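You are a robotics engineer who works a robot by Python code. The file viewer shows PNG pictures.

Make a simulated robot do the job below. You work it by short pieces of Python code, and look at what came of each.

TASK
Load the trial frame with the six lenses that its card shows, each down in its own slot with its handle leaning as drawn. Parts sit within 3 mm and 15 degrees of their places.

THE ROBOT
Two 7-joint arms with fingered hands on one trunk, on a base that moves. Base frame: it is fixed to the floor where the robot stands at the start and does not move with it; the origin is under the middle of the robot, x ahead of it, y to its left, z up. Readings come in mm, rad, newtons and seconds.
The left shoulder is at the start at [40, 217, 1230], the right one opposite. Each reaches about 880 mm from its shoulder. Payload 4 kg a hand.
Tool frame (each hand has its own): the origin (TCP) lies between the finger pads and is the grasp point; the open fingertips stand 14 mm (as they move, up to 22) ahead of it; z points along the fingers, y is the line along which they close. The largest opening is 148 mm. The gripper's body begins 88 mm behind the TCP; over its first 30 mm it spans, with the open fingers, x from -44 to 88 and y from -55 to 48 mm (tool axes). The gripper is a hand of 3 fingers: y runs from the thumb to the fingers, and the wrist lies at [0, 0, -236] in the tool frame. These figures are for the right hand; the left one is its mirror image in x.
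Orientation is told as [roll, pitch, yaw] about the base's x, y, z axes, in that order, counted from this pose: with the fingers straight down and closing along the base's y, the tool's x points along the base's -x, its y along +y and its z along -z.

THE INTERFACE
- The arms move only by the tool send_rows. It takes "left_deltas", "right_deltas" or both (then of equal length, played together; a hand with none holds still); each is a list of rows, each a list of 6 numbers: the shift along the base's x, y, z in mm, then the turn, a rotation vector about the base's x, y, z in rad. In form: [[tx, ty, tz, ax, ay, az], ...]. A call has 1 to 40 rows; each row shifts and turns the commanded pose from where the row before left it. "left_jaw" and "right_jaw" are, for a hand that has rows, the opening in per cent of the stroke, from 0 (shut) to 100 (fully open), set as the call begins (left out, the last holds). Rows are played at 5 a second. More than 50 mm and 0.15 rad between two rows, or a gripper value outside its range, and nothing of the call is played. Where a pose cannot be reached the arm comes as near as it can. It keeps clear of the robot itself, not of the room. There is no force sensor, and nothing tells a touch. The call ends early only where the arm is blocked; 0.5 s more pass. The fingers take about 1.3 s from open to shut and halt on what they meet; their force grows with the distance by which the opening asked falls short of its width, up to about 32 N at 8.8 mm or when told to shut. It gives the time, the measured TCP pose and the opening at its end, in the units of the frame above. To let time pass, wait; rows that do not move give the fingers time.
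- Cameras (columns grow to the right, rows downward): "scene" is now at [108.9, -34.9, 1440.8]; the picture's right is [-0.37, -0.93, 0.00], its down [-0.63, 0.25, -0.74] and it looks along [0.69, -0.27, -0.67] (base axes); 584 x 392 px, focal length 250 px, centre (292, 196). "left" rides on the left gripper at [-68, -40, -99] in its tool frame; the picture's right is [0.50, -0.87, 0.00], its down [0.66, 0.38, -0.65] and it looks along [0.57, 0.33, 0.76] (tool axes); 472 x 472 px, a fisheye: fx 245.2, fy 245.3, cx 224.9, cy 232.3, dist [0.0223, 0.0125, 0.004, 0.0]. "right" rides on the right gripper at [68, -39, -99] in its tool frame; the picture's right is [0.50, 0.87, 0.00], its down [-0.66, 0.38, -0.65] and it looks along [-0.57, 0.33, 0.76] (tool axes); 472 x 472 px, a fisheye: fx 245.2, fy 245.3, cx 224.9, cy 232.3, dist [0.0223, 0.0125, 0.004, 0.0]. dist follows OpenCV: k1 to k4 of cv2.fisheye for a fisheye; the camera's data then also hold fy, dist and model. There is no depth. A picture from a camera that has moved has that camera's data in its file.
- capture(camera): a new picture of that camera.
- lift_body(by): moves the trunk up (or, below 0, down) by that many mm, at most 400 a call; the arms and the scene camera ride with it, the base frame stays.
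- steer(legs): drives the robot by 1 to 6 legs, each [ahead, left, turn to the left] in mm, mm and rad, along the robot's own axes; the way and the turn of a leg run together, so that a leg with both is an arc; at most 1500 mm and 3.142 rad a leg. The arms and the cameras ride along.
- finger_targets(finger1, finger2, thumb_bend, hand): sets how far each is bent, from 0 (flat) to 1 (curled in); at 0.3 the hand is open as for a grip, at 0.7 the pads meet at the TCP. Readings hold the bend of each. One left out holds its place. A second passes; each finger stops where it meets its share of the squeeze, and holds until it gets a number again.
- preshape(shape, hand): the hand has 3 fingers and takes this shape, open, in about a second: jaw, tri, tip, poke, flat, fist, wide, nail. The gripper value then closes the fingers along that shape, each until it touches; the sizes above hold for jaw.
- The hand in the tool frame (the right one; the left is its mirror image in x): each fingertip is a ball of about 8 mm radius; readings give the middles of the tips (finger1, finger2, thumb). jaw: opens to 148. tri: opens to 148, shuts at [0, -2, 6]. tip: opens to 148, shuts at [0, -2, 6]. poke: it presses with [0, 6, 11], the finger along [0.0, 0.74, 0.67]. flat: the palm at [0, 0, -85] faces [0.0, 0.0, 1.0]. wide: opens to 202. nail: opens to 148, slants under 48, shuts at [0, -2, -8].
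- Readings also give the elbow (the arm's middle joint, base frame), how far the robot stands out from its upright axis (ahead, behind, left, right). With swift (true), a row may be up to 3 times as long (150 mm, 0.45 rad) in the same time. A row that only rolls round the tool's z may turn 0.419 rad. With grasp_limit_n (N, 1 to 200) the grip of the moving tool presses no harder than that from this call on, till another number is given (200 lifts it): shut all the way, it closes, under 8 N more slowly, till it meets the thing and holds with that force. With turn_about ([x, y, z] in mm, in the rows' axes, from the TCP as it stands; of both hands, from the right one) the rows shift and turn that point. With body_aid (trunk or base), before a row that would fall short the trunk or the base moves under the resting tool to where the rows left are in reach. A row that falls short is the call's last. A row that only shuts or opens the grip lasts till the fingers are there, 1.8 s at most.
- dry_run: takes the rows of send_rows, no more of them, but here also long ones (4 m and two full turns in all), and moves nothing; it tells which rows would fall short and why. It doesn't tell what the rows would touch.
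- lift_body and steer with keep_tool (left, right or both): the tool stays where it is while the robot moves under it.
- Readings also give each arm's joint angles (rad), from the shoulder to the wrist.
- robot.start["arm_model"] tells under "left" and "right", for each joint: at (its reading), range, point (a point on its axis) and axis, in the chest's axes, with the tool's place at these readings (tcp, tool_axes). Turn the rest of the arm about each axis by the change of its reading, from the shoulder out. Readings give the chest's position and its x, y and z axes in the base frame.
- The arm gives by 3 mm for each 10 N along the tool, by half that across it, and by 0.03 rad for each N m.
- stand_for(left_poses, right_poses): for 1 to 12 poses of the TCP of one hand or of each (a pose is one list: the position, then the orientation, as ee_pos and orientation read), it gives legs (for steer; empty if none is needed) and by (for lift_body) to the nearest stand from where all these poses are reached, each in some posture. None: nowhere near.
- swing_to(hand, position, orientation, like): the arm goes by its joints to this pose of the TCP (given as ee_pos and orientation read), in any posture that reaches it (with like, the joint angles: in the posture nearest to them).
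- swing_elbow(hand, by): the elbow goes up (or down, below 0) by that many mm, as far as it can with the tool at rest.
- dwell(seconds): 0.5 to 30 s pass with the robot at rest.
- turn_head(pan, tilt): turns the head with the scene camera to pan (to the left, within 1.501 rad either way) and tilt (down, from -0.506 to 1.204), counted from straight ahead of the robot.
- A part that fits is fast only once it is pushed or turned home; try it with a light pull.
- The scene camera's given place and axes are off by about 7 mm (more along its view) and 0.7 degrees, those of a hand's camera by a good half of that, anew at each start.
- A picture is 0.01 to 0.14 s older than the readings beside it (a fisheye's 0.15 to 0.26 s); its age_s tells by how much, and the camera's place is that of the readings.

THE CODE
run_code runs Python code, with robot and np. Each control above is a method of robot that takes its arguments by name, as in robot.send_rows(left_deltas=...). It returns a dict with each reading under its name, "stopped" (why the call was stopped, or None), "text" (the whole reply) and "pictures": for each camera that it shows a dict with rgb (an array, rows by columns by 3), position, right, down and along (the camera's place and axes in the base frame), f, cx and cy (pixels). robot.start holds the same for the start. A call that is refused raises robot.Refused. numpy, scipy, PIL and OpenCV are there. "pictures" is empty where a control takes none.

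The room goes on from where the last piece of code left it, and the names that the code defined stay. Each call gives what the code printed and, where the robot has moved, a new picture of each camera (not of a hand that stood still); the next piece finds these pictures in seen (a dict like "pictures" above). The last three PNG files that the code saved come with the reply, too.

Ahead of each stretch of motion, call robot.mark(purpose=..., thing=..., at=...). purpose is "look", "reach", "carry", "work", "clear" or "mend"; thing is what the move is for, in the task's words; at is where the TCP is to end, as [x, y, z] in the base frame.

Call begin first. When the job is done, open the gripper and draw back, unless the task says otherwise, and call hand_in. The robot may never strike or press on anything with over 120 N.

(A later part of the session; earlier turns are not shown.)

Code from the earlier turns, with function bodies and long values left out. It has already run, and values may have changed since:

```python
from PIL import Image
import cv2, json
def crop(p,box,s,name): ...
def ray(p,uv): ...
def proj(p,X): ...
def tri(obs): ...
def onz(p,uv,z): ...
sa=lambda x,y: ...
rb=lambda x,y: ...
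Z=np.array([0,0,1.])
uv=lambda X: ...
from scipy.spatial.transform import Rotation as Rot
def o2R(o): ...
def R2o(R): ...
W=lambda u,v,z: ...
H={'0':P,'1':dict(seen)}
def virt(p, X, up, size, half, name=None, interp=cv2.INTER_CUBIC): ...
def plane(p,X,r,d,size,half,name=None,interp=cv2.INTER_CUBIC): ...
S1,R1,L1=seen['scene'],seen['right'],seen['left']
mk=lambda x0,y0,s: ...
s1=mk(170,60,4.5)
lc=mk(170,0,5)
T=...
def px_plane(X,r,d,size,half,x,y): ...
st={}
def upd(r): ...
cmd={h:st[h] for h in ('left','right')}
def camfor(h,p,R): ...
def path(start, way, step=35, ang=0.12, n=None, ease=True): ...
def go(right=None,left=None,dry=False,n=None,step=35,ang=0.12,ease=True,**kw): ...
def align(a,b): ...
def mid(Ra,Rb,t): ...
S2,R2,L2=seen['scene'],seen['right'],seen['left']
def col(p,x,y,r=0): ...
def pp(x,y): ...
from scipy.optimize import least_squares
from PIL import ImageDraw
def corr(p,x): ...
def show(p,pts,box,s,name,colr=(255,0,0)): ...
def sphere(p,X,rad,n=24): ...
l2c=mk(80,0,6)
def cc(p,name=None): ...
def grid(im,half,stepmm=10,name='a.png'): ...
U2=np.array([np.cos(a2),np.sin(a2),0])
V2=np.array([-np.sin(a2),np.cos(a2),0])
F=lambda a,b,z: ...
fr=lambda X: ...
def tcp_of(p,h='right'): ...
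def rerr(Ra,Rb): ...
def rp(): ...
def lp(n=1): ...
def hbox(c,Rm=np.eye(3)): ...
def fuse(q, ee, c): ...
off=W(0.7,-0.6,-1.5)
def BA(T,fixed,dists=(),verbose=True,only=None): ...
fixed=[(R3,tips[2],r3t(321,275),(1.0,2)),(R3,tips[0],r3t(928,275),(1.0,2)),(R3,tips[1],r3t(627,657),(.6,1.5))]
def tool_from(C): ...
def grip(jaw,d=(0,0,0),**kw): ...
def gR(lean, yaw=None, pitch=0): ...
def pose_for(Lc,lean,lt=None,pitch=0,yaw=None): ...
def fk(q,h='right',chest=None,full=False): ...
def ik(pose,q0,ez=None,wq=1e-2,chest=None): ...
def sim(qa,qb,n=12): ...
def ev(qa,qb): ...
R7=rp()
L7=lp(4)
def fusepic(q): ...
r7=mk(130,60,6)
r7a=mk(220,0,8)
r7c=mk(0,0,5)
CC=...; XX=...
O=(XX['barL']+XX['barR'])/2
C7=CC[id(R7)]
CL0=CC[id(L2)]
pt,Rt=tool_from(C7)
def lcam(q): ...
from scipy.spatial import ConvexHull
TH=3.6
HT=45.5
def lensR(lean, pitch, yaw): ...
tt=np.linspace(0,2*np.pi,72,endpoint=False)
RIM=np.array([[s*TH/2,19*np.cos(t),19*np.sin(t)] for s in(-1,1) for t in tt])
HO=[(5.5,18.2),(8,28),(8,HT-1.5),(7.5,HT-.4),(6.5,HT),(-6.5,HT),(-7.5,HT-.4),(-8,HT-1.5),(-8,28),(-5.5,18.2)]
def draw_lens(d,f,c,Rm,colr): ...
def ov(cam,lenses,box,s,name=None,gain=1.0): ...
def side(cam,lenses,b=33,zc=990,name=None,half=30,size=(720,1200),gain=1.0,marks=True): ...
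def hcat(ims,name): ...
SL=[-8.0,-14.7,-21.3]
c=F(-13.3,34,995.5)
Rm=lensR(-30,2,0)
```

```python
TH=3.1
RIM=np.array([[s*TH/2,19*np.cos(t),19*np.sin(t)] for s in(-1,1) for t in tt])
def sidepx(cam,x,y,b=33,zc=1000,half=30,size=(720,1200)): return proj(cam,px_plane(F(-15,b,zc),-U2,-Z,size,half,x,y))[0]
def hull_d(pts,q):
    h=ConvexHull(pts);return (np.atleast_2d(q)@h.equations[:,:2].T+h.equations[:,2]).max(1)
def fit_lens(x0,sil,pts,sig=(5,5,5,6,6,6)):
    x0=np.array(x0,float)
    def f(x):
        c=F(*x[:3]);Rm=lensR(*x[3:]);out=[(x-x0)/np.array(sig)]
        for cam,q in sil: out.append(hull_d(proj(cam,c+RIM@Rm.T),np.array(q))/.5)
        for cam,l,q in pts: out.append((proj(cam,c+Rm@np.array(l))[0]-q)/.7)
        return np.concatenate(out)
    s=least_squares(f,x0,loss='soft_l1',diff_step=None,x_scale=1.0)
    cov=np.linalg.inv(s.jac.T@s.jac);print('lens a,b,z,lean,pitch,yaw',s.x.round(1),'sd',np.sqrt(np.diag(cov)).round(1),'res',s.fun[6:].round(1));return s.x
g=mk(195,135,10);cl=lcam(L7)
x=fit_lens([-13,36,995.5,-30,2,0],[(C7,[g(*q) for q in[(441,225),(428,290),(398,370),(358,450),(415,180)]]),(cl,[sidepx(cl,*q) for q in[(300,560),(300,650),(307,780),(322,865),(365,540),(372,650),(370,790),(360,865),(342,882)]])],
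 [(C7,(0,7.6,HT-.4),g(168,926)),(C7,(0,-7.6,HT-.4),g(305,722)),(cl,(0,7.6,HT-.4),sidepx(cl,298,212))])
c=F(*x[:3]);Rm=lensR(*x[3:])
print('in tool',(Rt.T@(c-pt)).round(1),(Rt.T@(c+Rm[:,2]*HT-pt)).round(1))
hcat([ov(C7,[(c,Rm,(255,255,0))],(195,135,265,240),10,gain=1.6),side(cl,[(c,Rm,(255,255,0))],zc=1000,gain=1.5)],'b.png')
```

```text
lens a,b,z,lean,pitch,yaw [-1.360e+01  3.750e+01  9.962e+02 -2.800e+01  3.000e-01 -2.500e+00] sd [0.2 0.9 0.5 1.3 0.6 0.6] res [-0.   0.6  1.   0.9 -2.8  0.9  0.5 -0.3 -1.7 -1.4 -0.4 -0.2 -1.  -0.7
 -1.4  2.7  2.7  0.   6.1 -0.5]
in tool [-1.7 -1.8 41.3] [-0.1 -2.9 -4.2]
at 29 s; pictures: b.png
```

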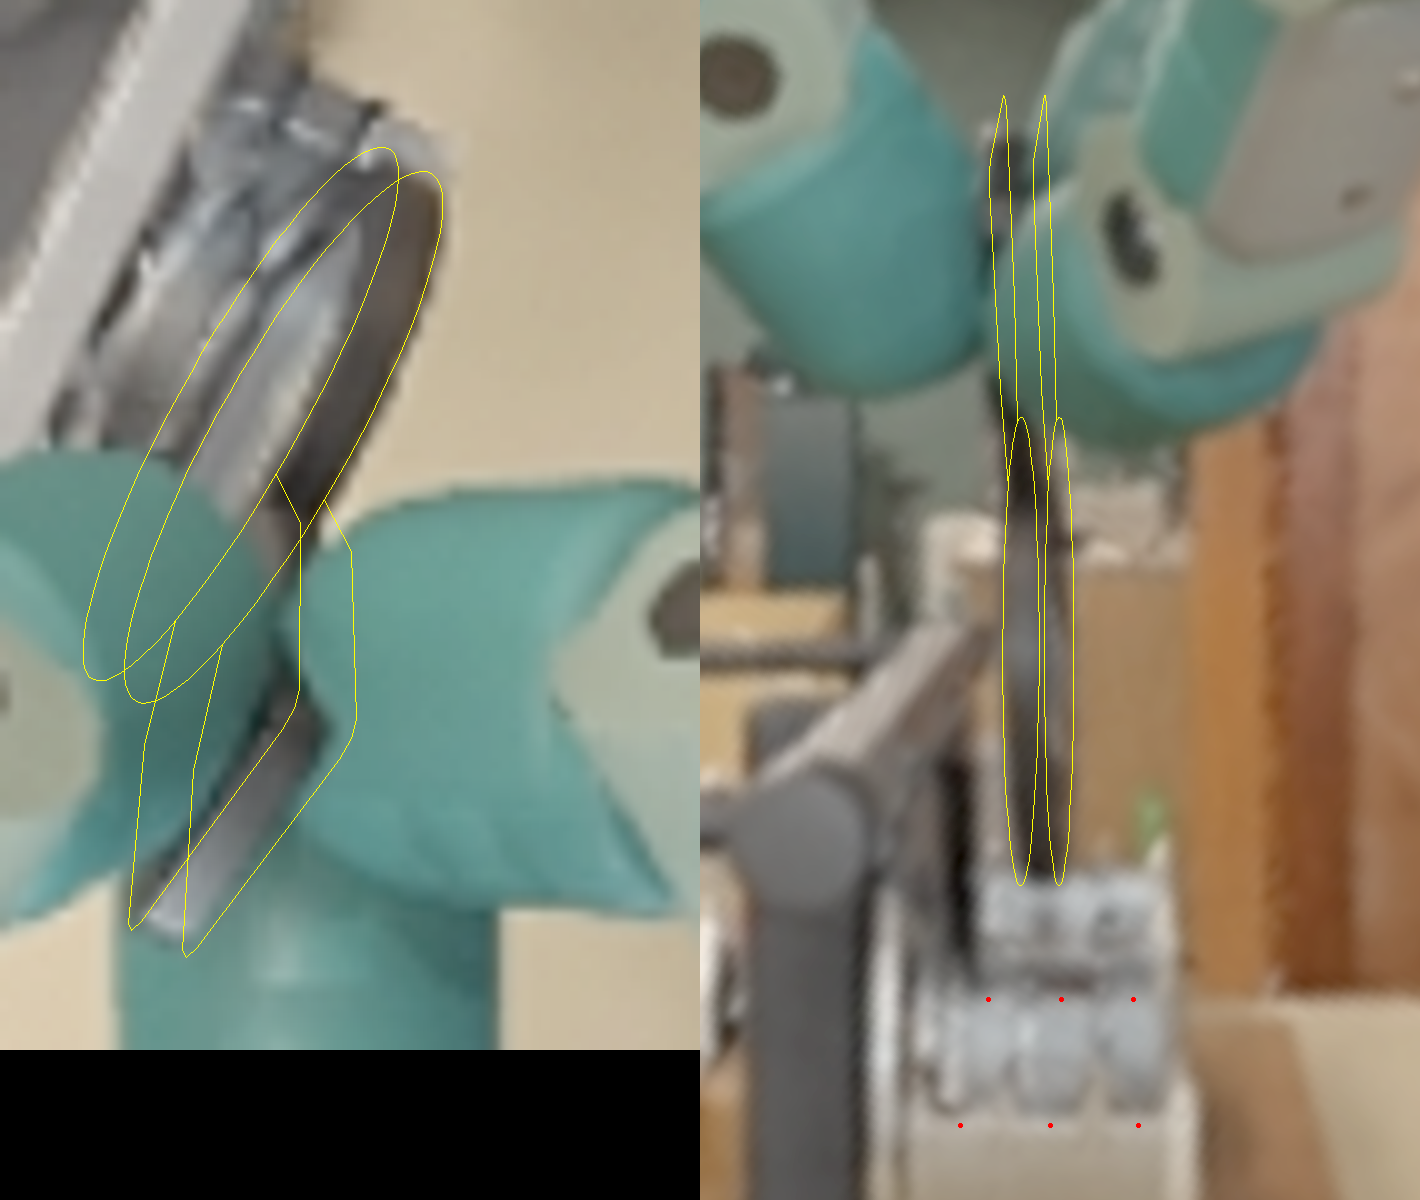

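```python
HT=43.5
HO=[(5.5,18.2),(8,28),(8,HT-1.5),(7.5,HT-.4),(6.5,HT),(-6.5,HT),(-7.5,HT-.4),(-8,HT-1.5),(-8,28),(-5.5,18.2)]
held={}
def set_held(x):
    p_,R_=cmd['right'];held['c']=R_.T@(F(*x[:3])-p_);held['R']=R_.T@lensR(*x[3:]);print('held',held['c'].round(1))
def hp(a_,b,z,lean,pitch=0,yaw=0):
    R_=lensR(lean,pitch,yaw)@held['R'].T;R_=Rot.from_matrix(R_).as_matrix();return (F(a_,b,z)-R_@held['c'],R_)
def now_lens():
    p_,R_=cmd['right'];return p_+R_@held['c'],R_@held['R']
def rcam(q):  # right camera from the commanded pose and the fitted mount
    p_,R_=cmd['right'];p_=p_-off
    pc,Qc=tcp_of(q);c=dict(q);c['position']=q['position']+((st['right'][0]-pc)+(p_-pc))/3;return cc(c,'right')
def look(b=33,zc=985,model=True,extra=[]):
    q=rp();l=lcam(lp(4));C=rcam(q);ls=([(*now_lens(),(255,255,0))] if model else [])+extra
    hcat([side(l,[],b=b,zc=zc,gain=1.4,size=(720,1000)),side(l,ls,b=b,zc=zc,gain=1.4,size=(720,1000))],'a.png')
    hcat([ov(C,[],(185,115,275,240),8,gain=1.5),ov(C,ls,(185,115,275,240),8,gain=1.5)],'b.png')
    return C,l
set_held([-13.3,37.3,996.2,-28.5,0.8,-2.6])
r=go(right=[hp(-8.6,33.4,990,-30),hp(-7.8,33,981,-30)],step=6,ang=.04)
C8,l8=look()
```

```text
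held [-2.2 -1.7 40.4]
right n 5 at [ 621.3  -79.9 1017.6] err [0.4 1.8 1. ] rot err deg [ 0.19 -0.05 -0.14] gap 5.7
at 30 s; pictures: scene, right, a.png, b.png
```

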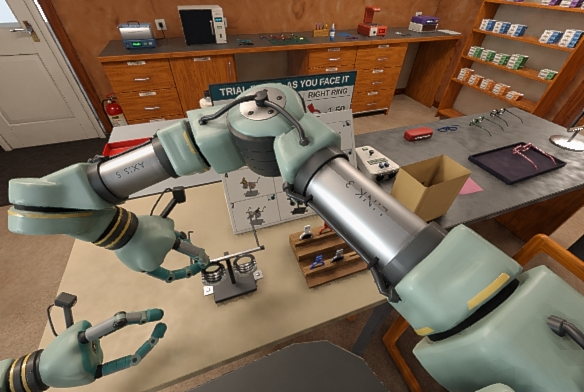

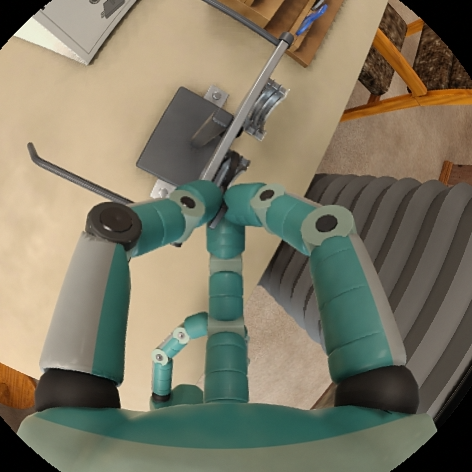

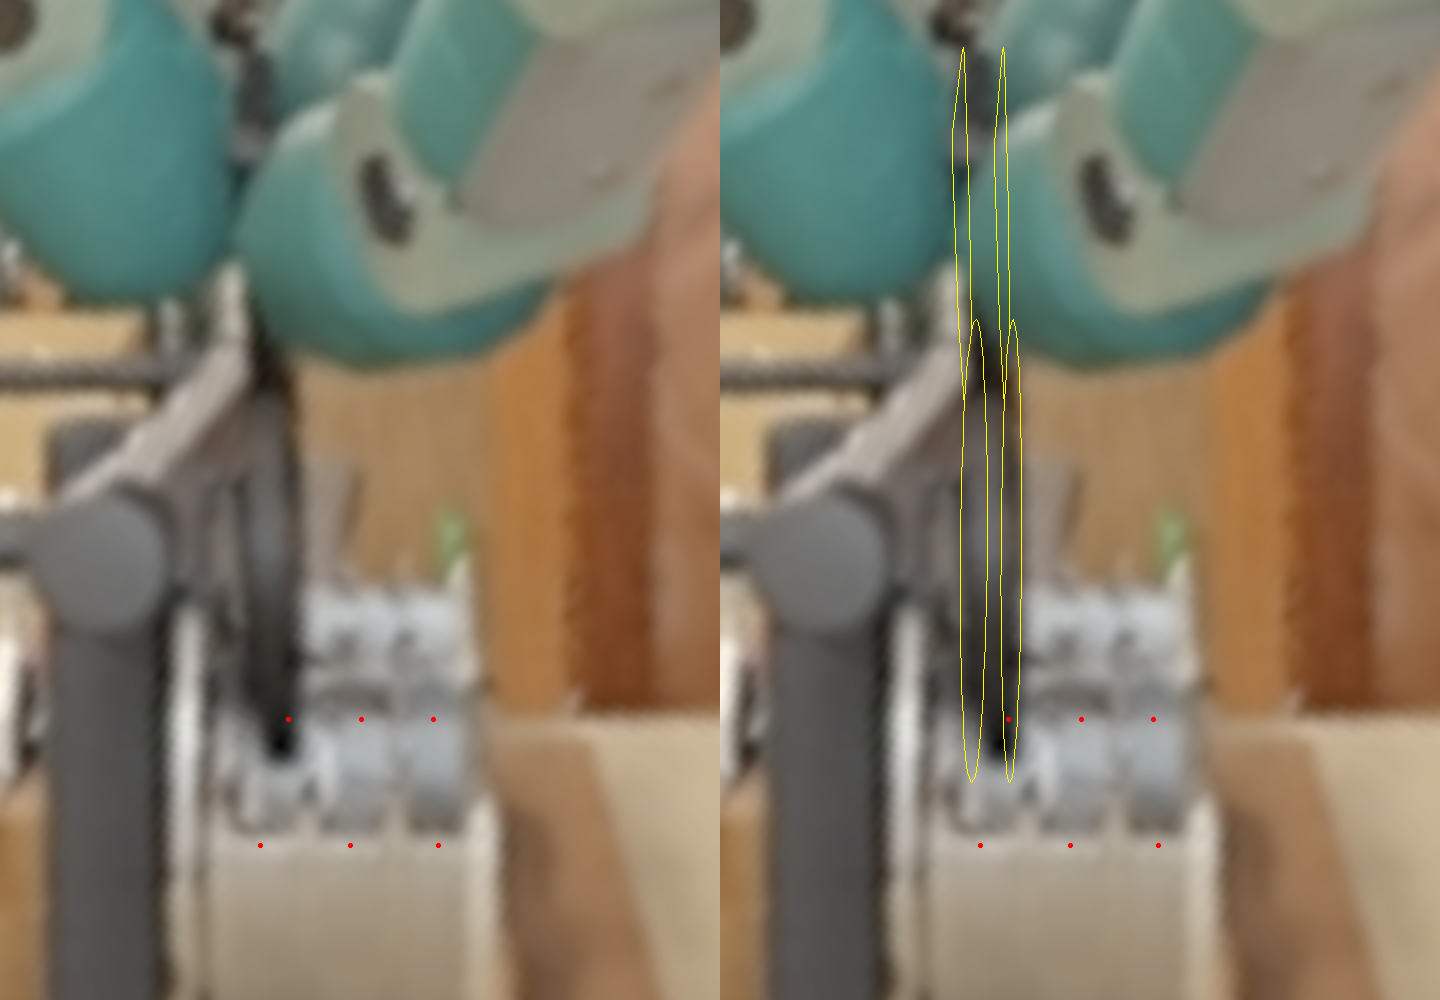

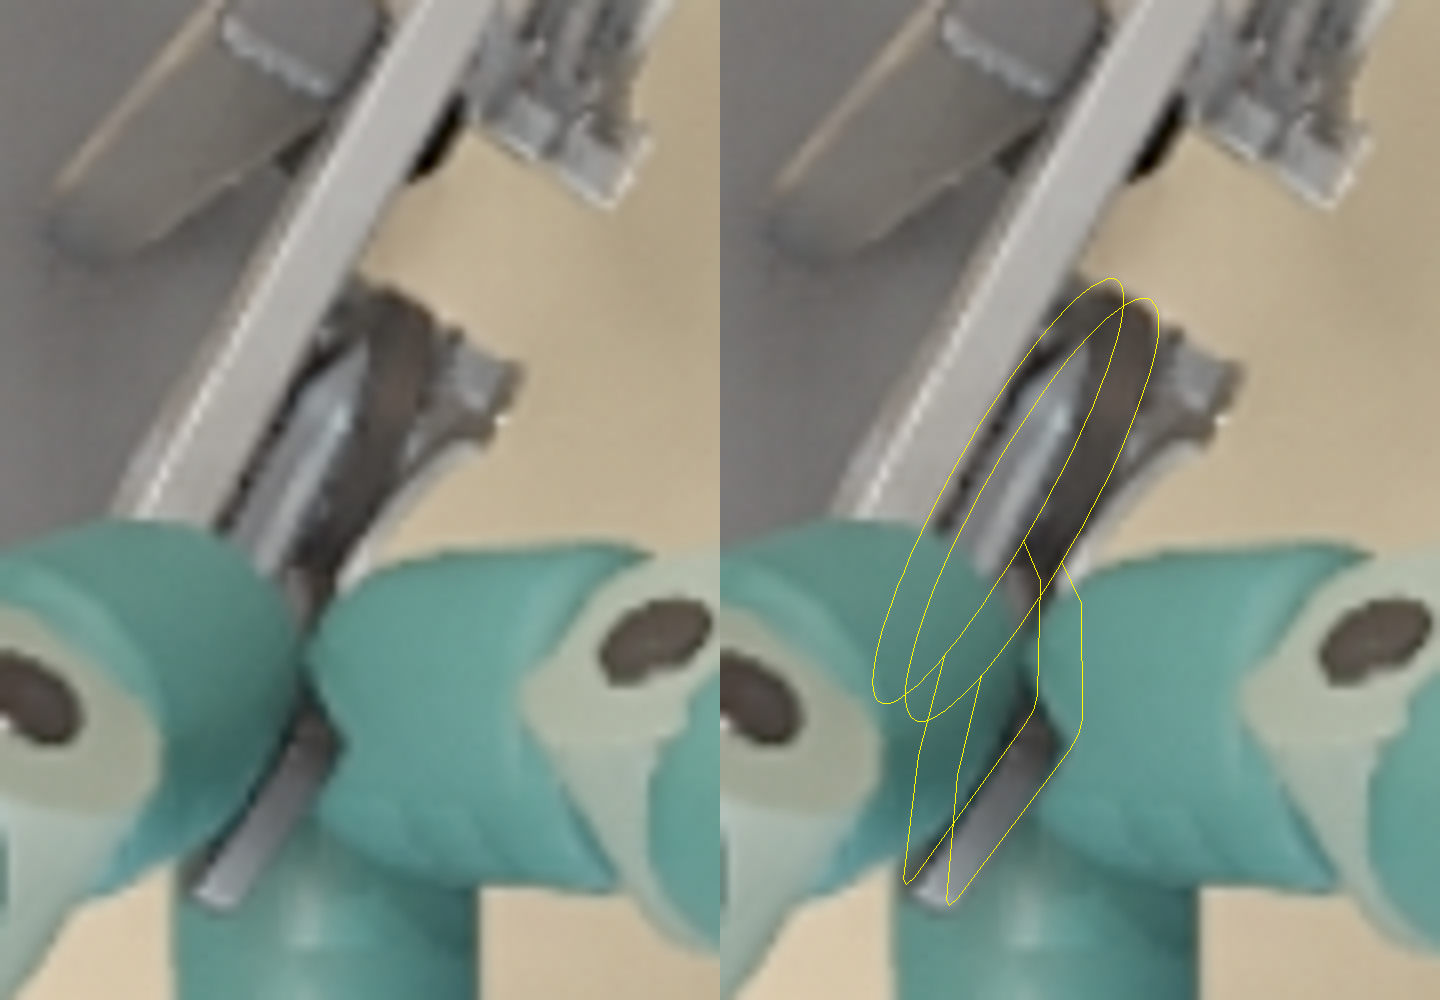

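```python
FM={'cLR':XX['cLR'],'cRR':XX['cRR'],'barR':XX['barR'],'screwR':XX['screwR'],'screwL':XX['screwL'],'baseBR':XX['baseBR'],'baseBL':XX['baseBL']}
# template-match fitted landmarks from a reference picture to refine a new camera pose
def refine(C,refC,names,XXs=None,win=7,verbose=True,minc=.75):
    obs=[]
    for k in names:
        X=(XXs or XX)[k];ims=[plane(c_,X,-V2,-U2,(n,n),n/4) for c_,n in((refC,41),(C,41+4*win))]
        a_,b_=[cv2.cvtColor(i,cv2.COLOR_RGB2GRAY).astype(np.float32) for i in ims]
        m=cv2.matchTemplate(b_,a_,cv2.TM_CCOEFF_NORMED);_,mx,_,(ix,iy)=cv2.minMaxLoc(m)
        if mx<minc or ix in(0,m.shape[1]-1) or iy in(0,m.shape[0]-1): continue
        dx=ix+.5*(m[iy,ix-1]-m[iy,ix+1])/(m[iy,ix-1]-2*mx+m[iy,ix+1])-2*win;dy=iy+.5*(m[iy-1,ix]-m[iy+1,ix])/(m[iy-1,ix]-2*mx+m[iy+1,ix])-2*win
        obs.append((k,X,proj(C,X-V2*dx*.5-U2*dy*.5)[0],round(mx,2)))
    sig=np.array([1,1,1,.002,.002,.002])
    f=lambda x:np.concatenate([x/sig]+[(proj(corr(C,x),X)[0]-q)/.4 for _,X,q,_ in obs])
    s=least_squares(f,np.zeros(6),x_scale=sig,loss='soft_l1');C2=corr(C,s.x)
    if verbose: print('cam shift',(fr(C2['position'])-fr(C['position'])).round(1),[(k,m_,np.linalg.norm(proj(C2,X)[0]-q).round(1)) for k,X,q,m_ in obs])
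    return C2
XX['post']=onz(C7,r7(497,305),992.);XX['cRL']=onz(C7,r7(722,408),964.)
print(fr(XX['post']),fr(XX['cRL']))
FN=['cLR','cRR','cRL','post','barR','screwR','screwL','baseBR','baseBL','tipL','sheetBL','rackFLtop']
C8r=refine(C8,C7,FN)
g=mk(185,115,8)
x=fit_lens([-8,33,982,-30,0,0],[(C8r,[g(*q) for q in[(433,335),(424,400),(395,480),(362,545),(400,292),(365,297),(300,375),(250,465)]]),(l8,[sidepx(l8,*q,zc=985,size=(720,1000)) for q in[(243,500),(243,620),(258,730),(303,500),(303,620),(298,730),(280,765)]])],
 [(C8r,(0,7.4,HT-.4),g(213,902)),(C8r,(0,-7.4,HT-.4),g(322,735))])
```

```text
[9.00e+00 7.00e-01 9.92e+02] [-25.1 -10.7 964. ]
cam shift [-1.  -2.2  0.5] [('cLR', 0.81, np.float64(5.7)), ('cRR', 0.89, np.float64(0.2)), ('cRL', 0.94, np.float64(0.3)), ('post', 0.93, np.float64(2.8)), ('barR', 0.82, np.float64(0.5)), ('screwR', 0.9, np.float64(0.3)), ('baseBR', 0.99, np.float64(0.1)), ('baseBL', 0.99, np.float64(0.2)), ('tipL', 0.98, np.float64(0.2)), ('sheetBL', 0.97, np.float64(0.1)), ('rackFLtop', 0.96, np.float64(0.8))]
lens a,b,z,lean,pitch,yaw [-8.700e+00  3.210e+01  9.829e+02 -2.900e+01 -5.000e-01 -6.000e-01] sd [0.2 0.4 1.  0.8 0.7 0.7] res [-0.9  0.3  1.2  1.5  0.4  0.2 -1.4 -3.5  1.5  1.3 -0.7 -2.1 -1.6 -1.2
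  1.5 -1.2  0.8  2.7 -0.2]
at 30 s; pictures: none, as the robot has not moved
```

```python
set_held([-8.2,32.4,982.5,-29.5,0,0])
r=go(right=[hp(-7.9,33,970,-30)],step=4)
C9,l9=look()
```

```text
held [-0.9 -1.3 39.5]
right n 5 at [ 621.8  -79.1 1007. ] err [0.5 1.6 3.1] rot err deg [ 0.18 -0.07 -0.26] gap 5.7
at 31 s; pictures: scene, right, a.png, b.png
```

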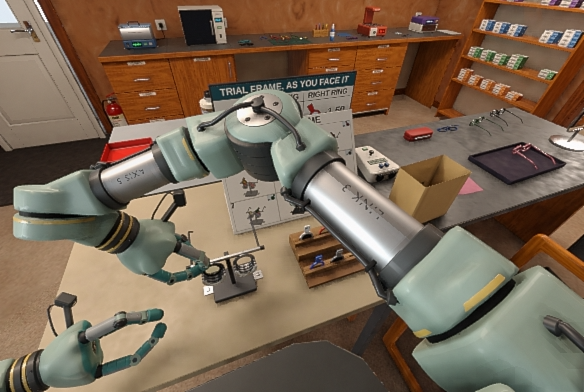

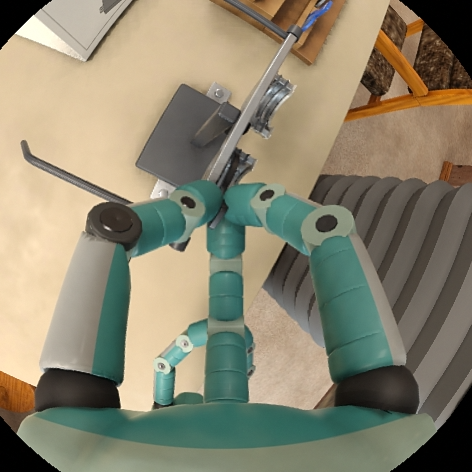

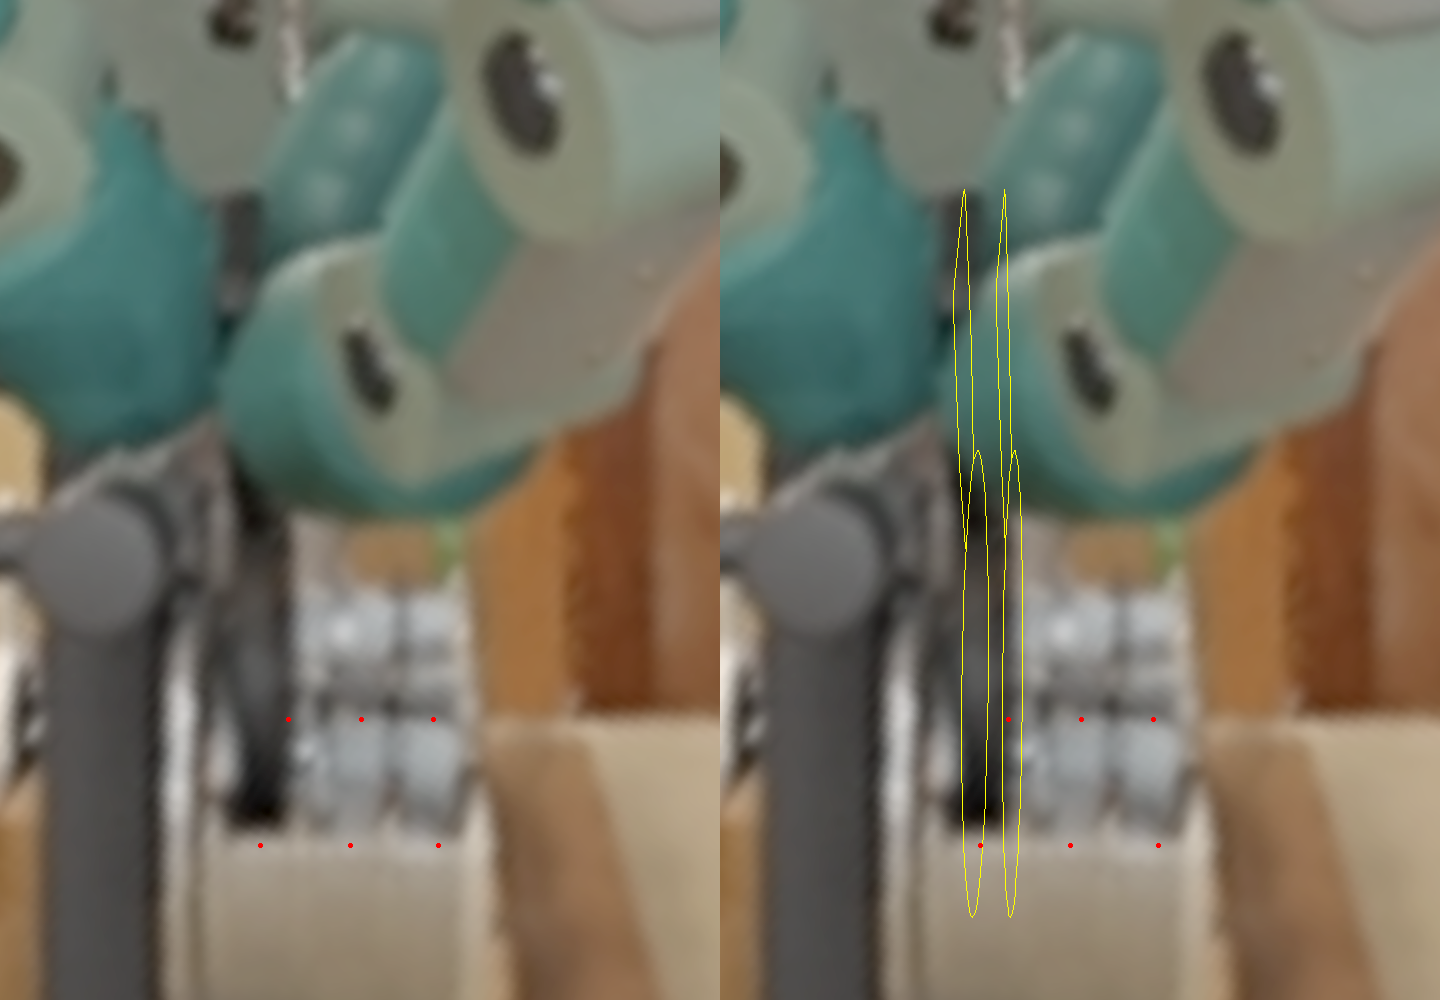

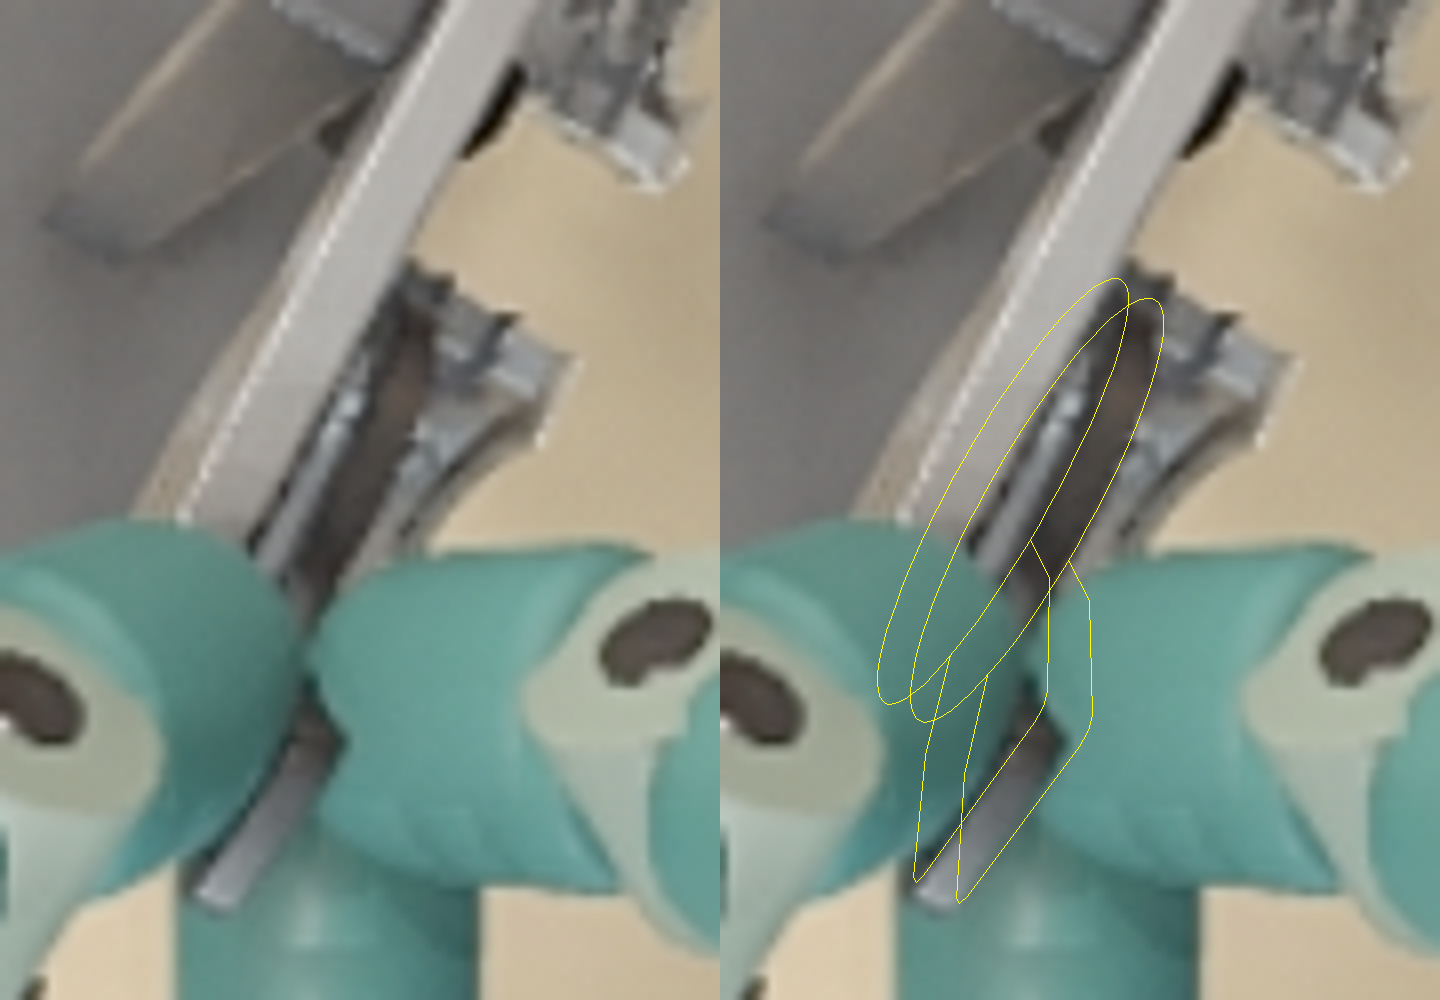

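```python
robot.mark(purpose='clear',thing='black lens',at=list(cmd['right'][0]))
r=grip(12)
seat=lambda s,b,lean,colr=(0,255,255):(F(SL[s],b,963),lensR(lean,0,0),colr)
C10,l10=look(model=False,extra=[seat(0,33,-30)])
```

```text
gap 19.2 [[14.4, 8.5, 4.8], [-14.5, 7.7, 5.7], [-0.5, -19.7, 6.6]] [0.66, 0.66, 0.65] [ 620.9  -81.7 1003.7] None
at 33 s; pictures: scene, right, a.png, b.png
```

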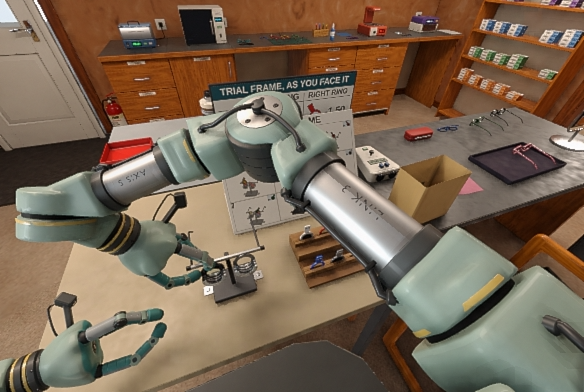

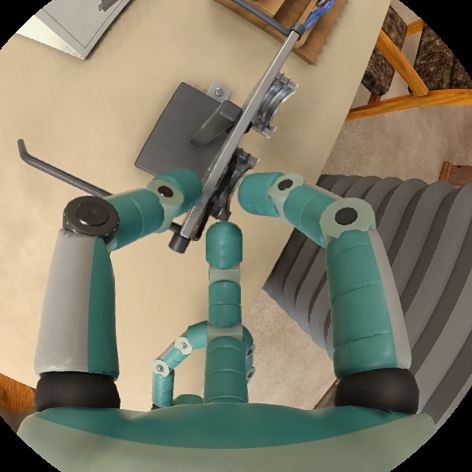

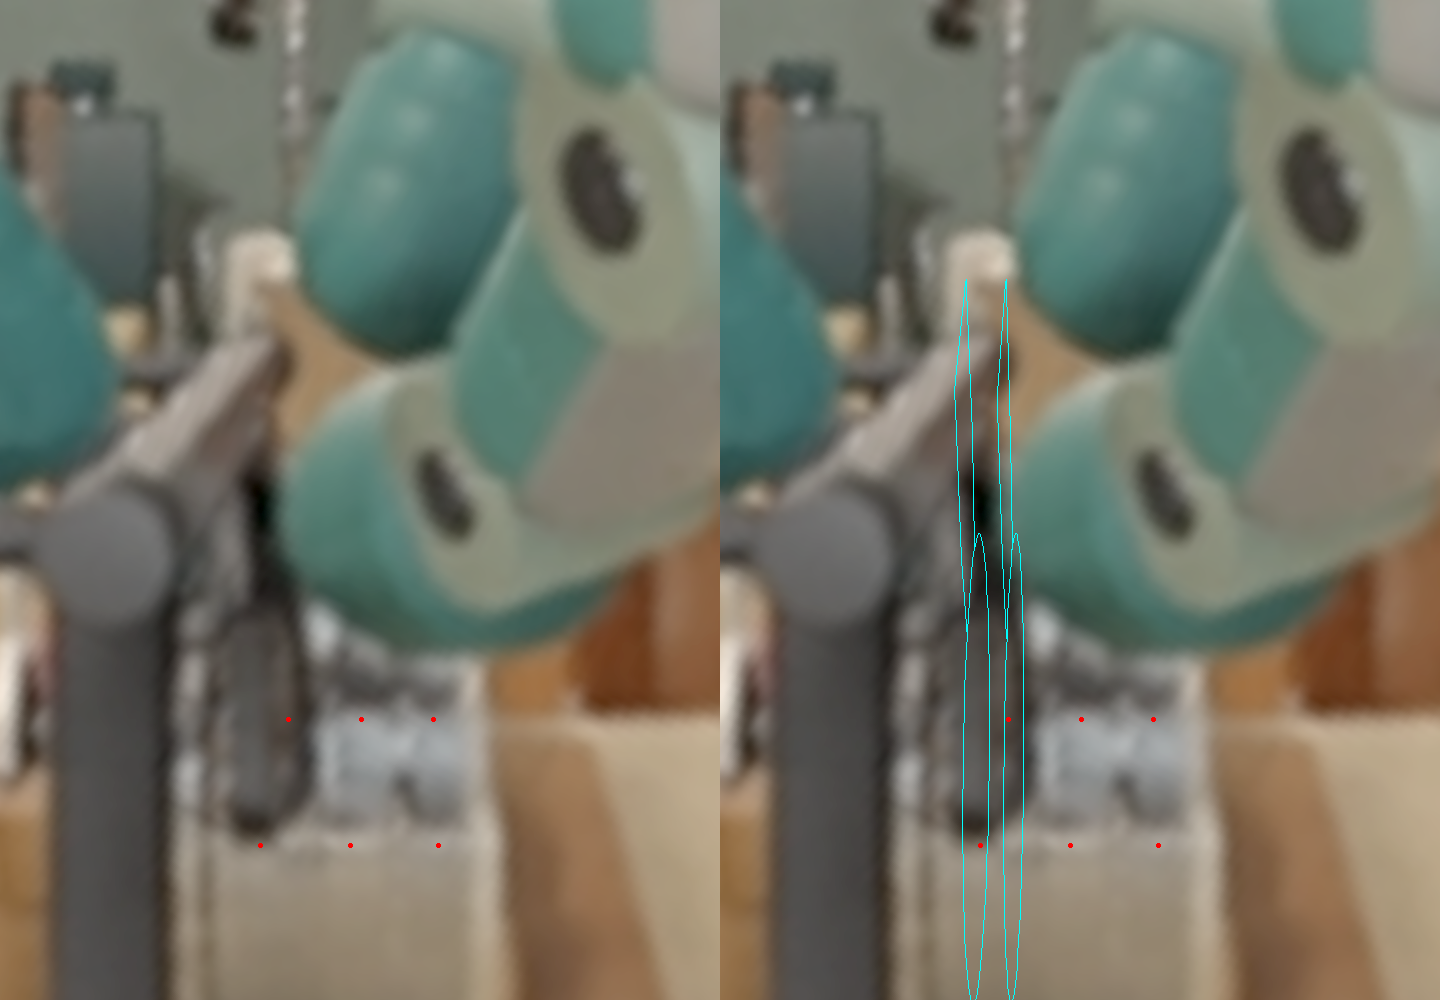

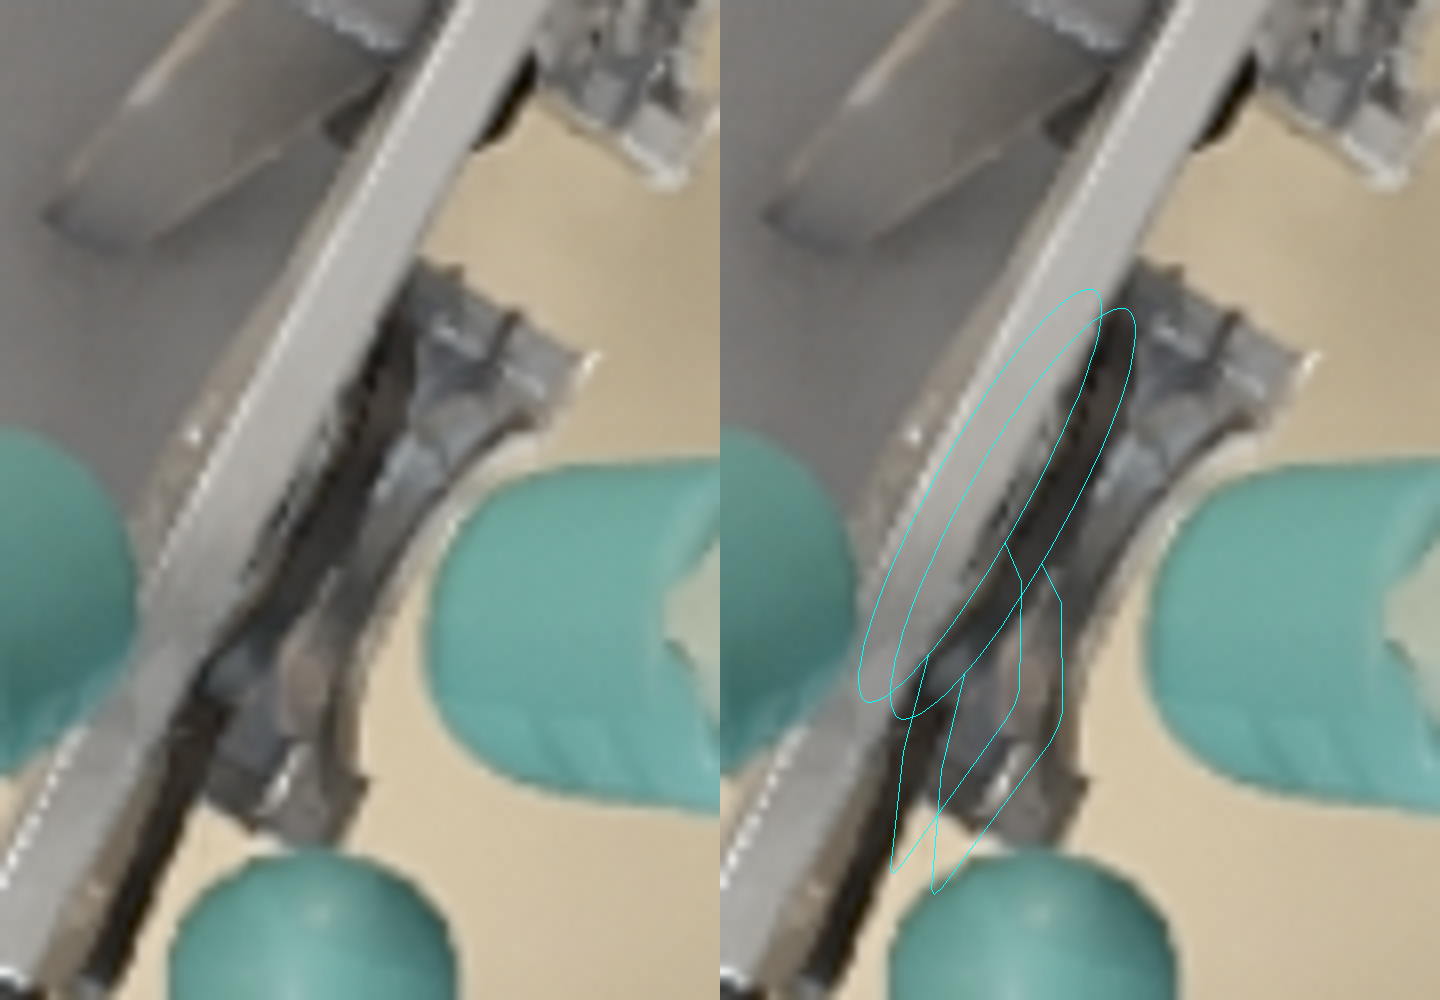

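```python
C10r=refine(C10,C7,[k for k in FN if k not in('cLR','post')])
hcat([ov(C10r,[],(165,140,265,265),7,gain=1.6),ov(C10r,[seat(0,33,-74)],(165,140,265,265),7,gain=1.6)],'a.png')
hcat([side(l10,[],zc=975,gain=1.6,size=(720,800)),side(l10,[seat(0,33,-74)],zc=975,gain=1.6,size=(720,800))],'b.png')
crop(seen['scene'],(170,235,280,310),10,'c.png')
pt,Rt=tool_from(C10r);print('tcp',fr(pt),fr(cmd['right'][0]),rerr(Rt,gR(-30)))
def thumb_pt(q,w):
    o,d=ray(C10r,q);o=Rt.T@(o-pt);d=Rt.T@d;X=o+d*(w-o[0])/d[0];return np.array([-X[1],X[2]]).round(1)
for rho,d_,m_ in[(82,(57,149),(38,211)),(28.2,(150.5,186.7),(72,209)),(21.5,(163.5,192),(88,211)),(10.2,(186.7,201.5),(113,220))]: print(rho,thumb_pt(d_,10),thumb_pt(m_,12))
```

```text
cam shift [-0.4 -0.8 -0.4] [('cRR', 0.9, np.float64(0.1)), ('cRL', 0.89, np.float64(0.4)), ('screwR', 0.85, np.float64(0.3)), ('baseBR', 0.99, np.float64(0.4)), ('baseBL', 0.99, np.float64(0.2)), ('tipL', 0.94, np.float64(0.7)), ('sheetBL', 0.98, np.float64(0.3)), ('rackFLtop', 0.96, np.float64(0.5))]
tcp [ -10.8   52.3 1004. ] [ -10.5   53.  1003.9] [-1.85 -0.41  2.37]
82 [ 76.5 -19.5] [ 63.1 -52. ]
28.2 [ 37.3 -17.8] [ 55.4 -46.2]
21.5 [ 32.  -17.5] [ 51.1 -44.4]
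10.2 [ 22.3 -17. ] [ 43.3 -43.8]
at 33 s; pictures: a.png, b.png, c.png
```

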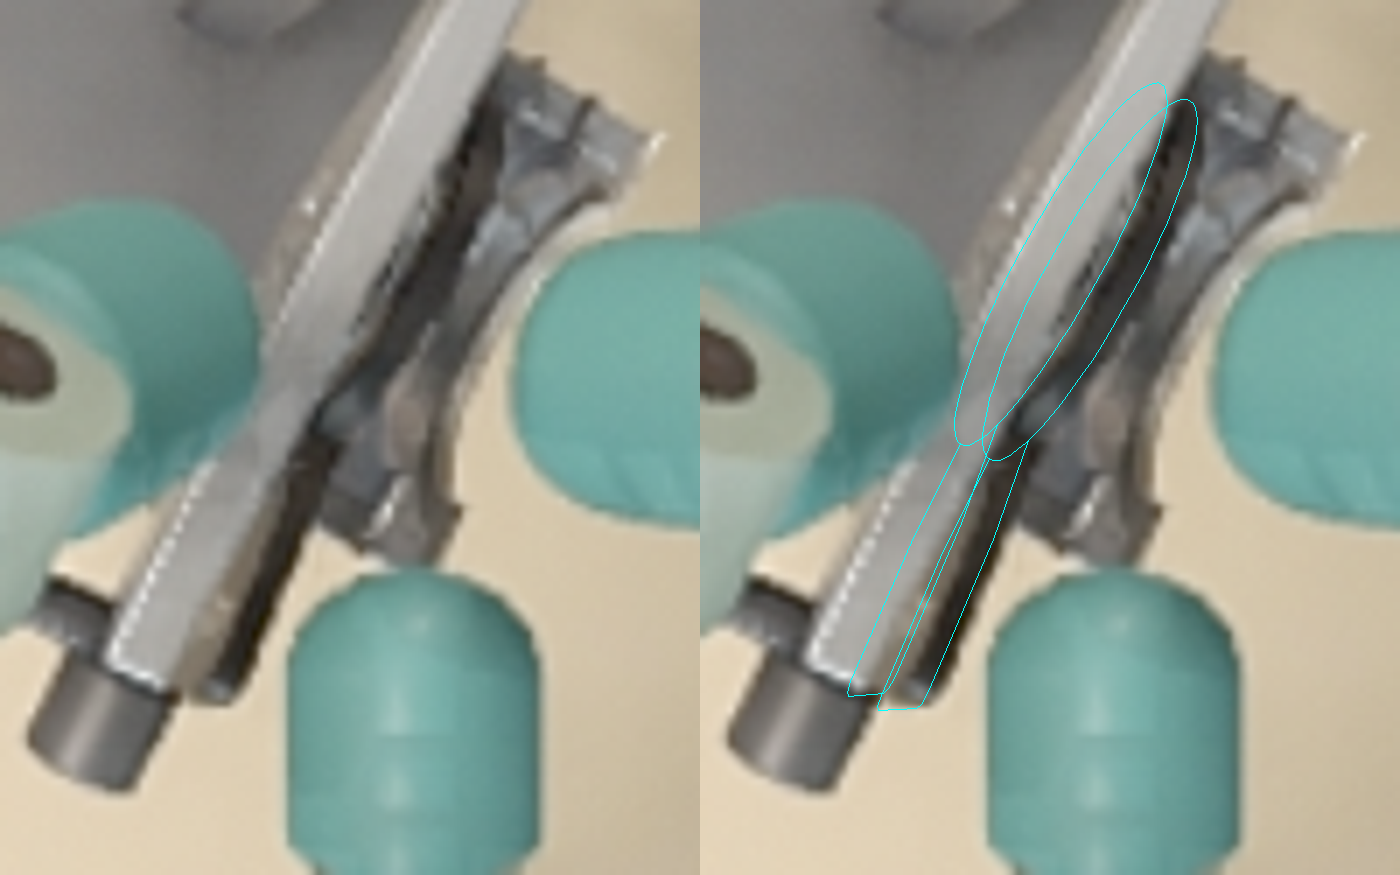

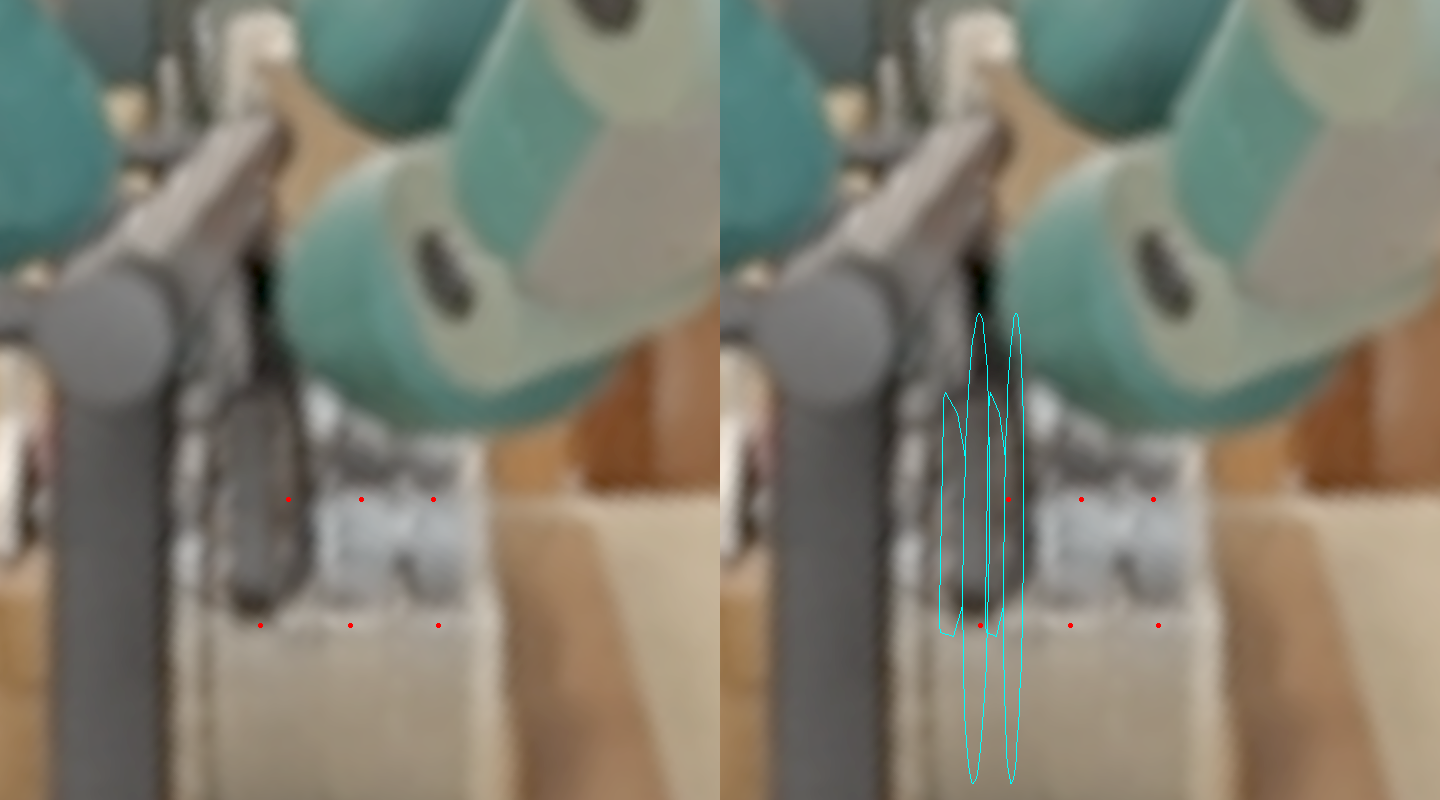

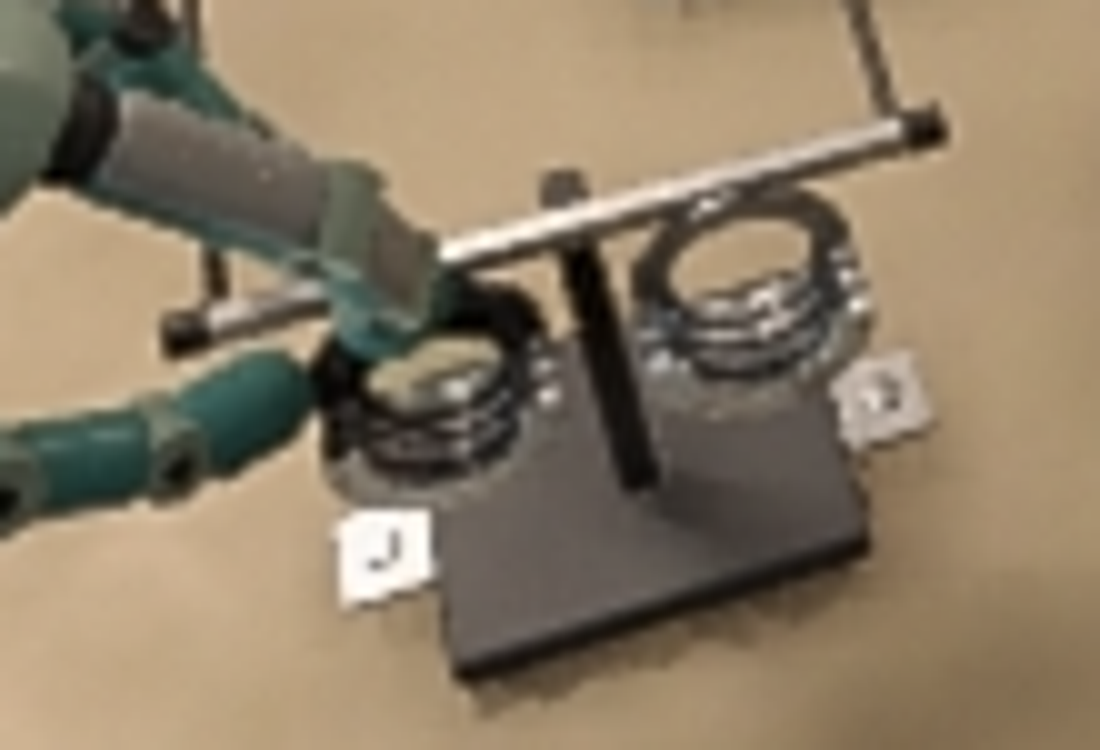

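```python
DIRS={'f1':np.array([.866,.5,0]),'f2':np.array([-.866,.5,0]),'th':np.array([0,-1.,0])}
def finger_pts(pose,rho,k):
    p_,R_=pose;xs=[10.2,21.5,28.2,82]
    ch=[(rho,6),(np.interp(rho,xs,[22.3,32,37.3,76.5]),-18),(np.interp(rho,[10.2,21.5,28.2,55,82],[43.3,51.1,55.4,63,63.1]),np.interp(rho,xs,[-44,-44.5,-46,-52])),(45,-95)]
    P_=[p_+R_@(DIRS[k]*r_+np.array([0,0,z])) for r_,z in ch];out=[];rad=[]
    for i,(ra_,rb_) in enumerate([(8.5,11),(11,13),(13,14)]):
        for t in np.linspace(0,1,9): out.append(P_[i]*(1-t)+P_[i+1]*t);rad.append(ra_*(1-t)+rb_*t)
    return np.array([[(X-O)@U2,(X-O)@V2,X[2]] for X in out]),np.array(rad)
def dbox(Q,lo_,hi_): return np.linalg.norm(np.maximum(0,np.maximum(np.array(lo_)-Q,Q-np.array(hi_))),axis=1)
OBS={'bar':((-3,-75,984.7),(3,75,990.8)),'knobL':((-4.5,74,983.3),(4.5,82,992.2)),'knobR':((-4.5,-82,983.3),(4.5,-74,992.2)),'tmplL':((0,68,985.5),(115,73,990)),'tmplR':((0,-73,985.5),(115,-68,990)),'post':((3,-5,860),(13,5,992)),'cradL':((-26,8.5,939),(0,57.5,965)),'cradR':((-26,-58,939),(0,-9,965))}
def dlens(Q,s,b,lean):
    th=np.radians(lean);q=Q-np.array([SL[s],b,963]);al=-q[:,1]*np.sin(th)+q[:,2]*np.cos(th);la=q[:,1]*np.cos(th)+q[:,2]*np.sin(th)
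    d1=dbox(np.c_[q[:,0],la,al],(-1.5,-8,20),(1.5,8,HT));d2=np.hypot(np.maximum(0,np.hypot(al,la)-19),np.maximum(0,abs(q[:,0])-1.5));return np.minimum(d1,d2)
def clear(pose,rho,lenses=(),lim=6):
    out={};pose=(pose[0]-off*0,pose[1])
    for k in DIRS:
        Q,rad=finger_pts(pose,rho,k)
        for n,(l_,h_) in OBS.items():
            d=(dbox(Q,l_,h_)-rad).min()
            if d<lim: out[k+'-'+n]=round(float(d),1)
        for L in lenses:
            d=(dlens(Q,*L)-rad).min()
            if d<lim: out[k+'-lens%d%s'%(L[0],'L' if L[1]>0 else 'R')]=round(float(d),1)
    return out
Rp=Rot.from_rotvec(Z*np.radians(-12)).as_matrix()@gR(-30,None,-20)
rho=45
def tip2(a_,b,z,R_=Rp): return (F(a_,b,z)-R_@(DIRS['f2']*rho+[0,0,6]),R_)
def arc(th,rc=40,a_=-12,d=16):
    t=np.radians(th);return tip2(a_,33+rc*np.sin(t)+d*np.cos(t),963+rc*np.cos(t)-d*np.sin(t))
w1=[tip2(-30,90,978,mid(cmd['right'][1],Rp,.55)),tip2(-22,90,952),tip2(-12,81,946)]
for i,w_ in enumerate(w1): print('in',fr(w_[0]),clear(w_,rho,[(0,33,-73)]))
for th in(90,80,70,60,50,40,30): print(th,fr(arc(th)[0]),clear(arc(th),rho,[(0,33,-min(th,73))]))
print(go(right=w1+[arc(th) for th in(85,70,55,40,30)],step=10,dry=True))
```

```text
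in [ -15.8   58.5 1007.4] {}
in [-16.   57.3 982.9] {}
in [ -6.   48.3 976.9] {}
90 [ -6.   40.3 977.9] {'f2-lens0L': 3.3}
80 [ -6.   42.5 985.1] {'f2-lens0L': 0.2}
70 [ -6.   43.3 992.5] {'f2-knobL': 5.6, 'f2-lens0L': -2.2}
60 [  -6.    42.9 1000. ] {'f2-knobL': 2.0, 'f2-lens0L': -1.3}
50 [  -6.    41.2 1007.3] {'f2-bar': 2.4, 'f2-knobL': 0.0, 'f2-tmplL': 5.9, 'f2-lens0L': -0.5}
40 [  -6.    38.3 1014.2] {'f2-bar': 0.6, 'f2-knobL': -0.6, 'f2-tmplL': 3.7, 'f2-lens0L': -0.1}
30 [  -6.    34.1 1020.5] {'f2-bar': 0.5, 'f2-knobL': 0.3, 'f2-tmplL': 3.6, 'f2-lens0L': -0.1}
every row is in reach
right fingertips at the last pose, as now bent (base frame): [[624.0, 1.0, 1021.0], [630.0, 25.0, 1008.0], [654.0, 11.0, 1022.0]]
at 33 s; pictures: scene
```

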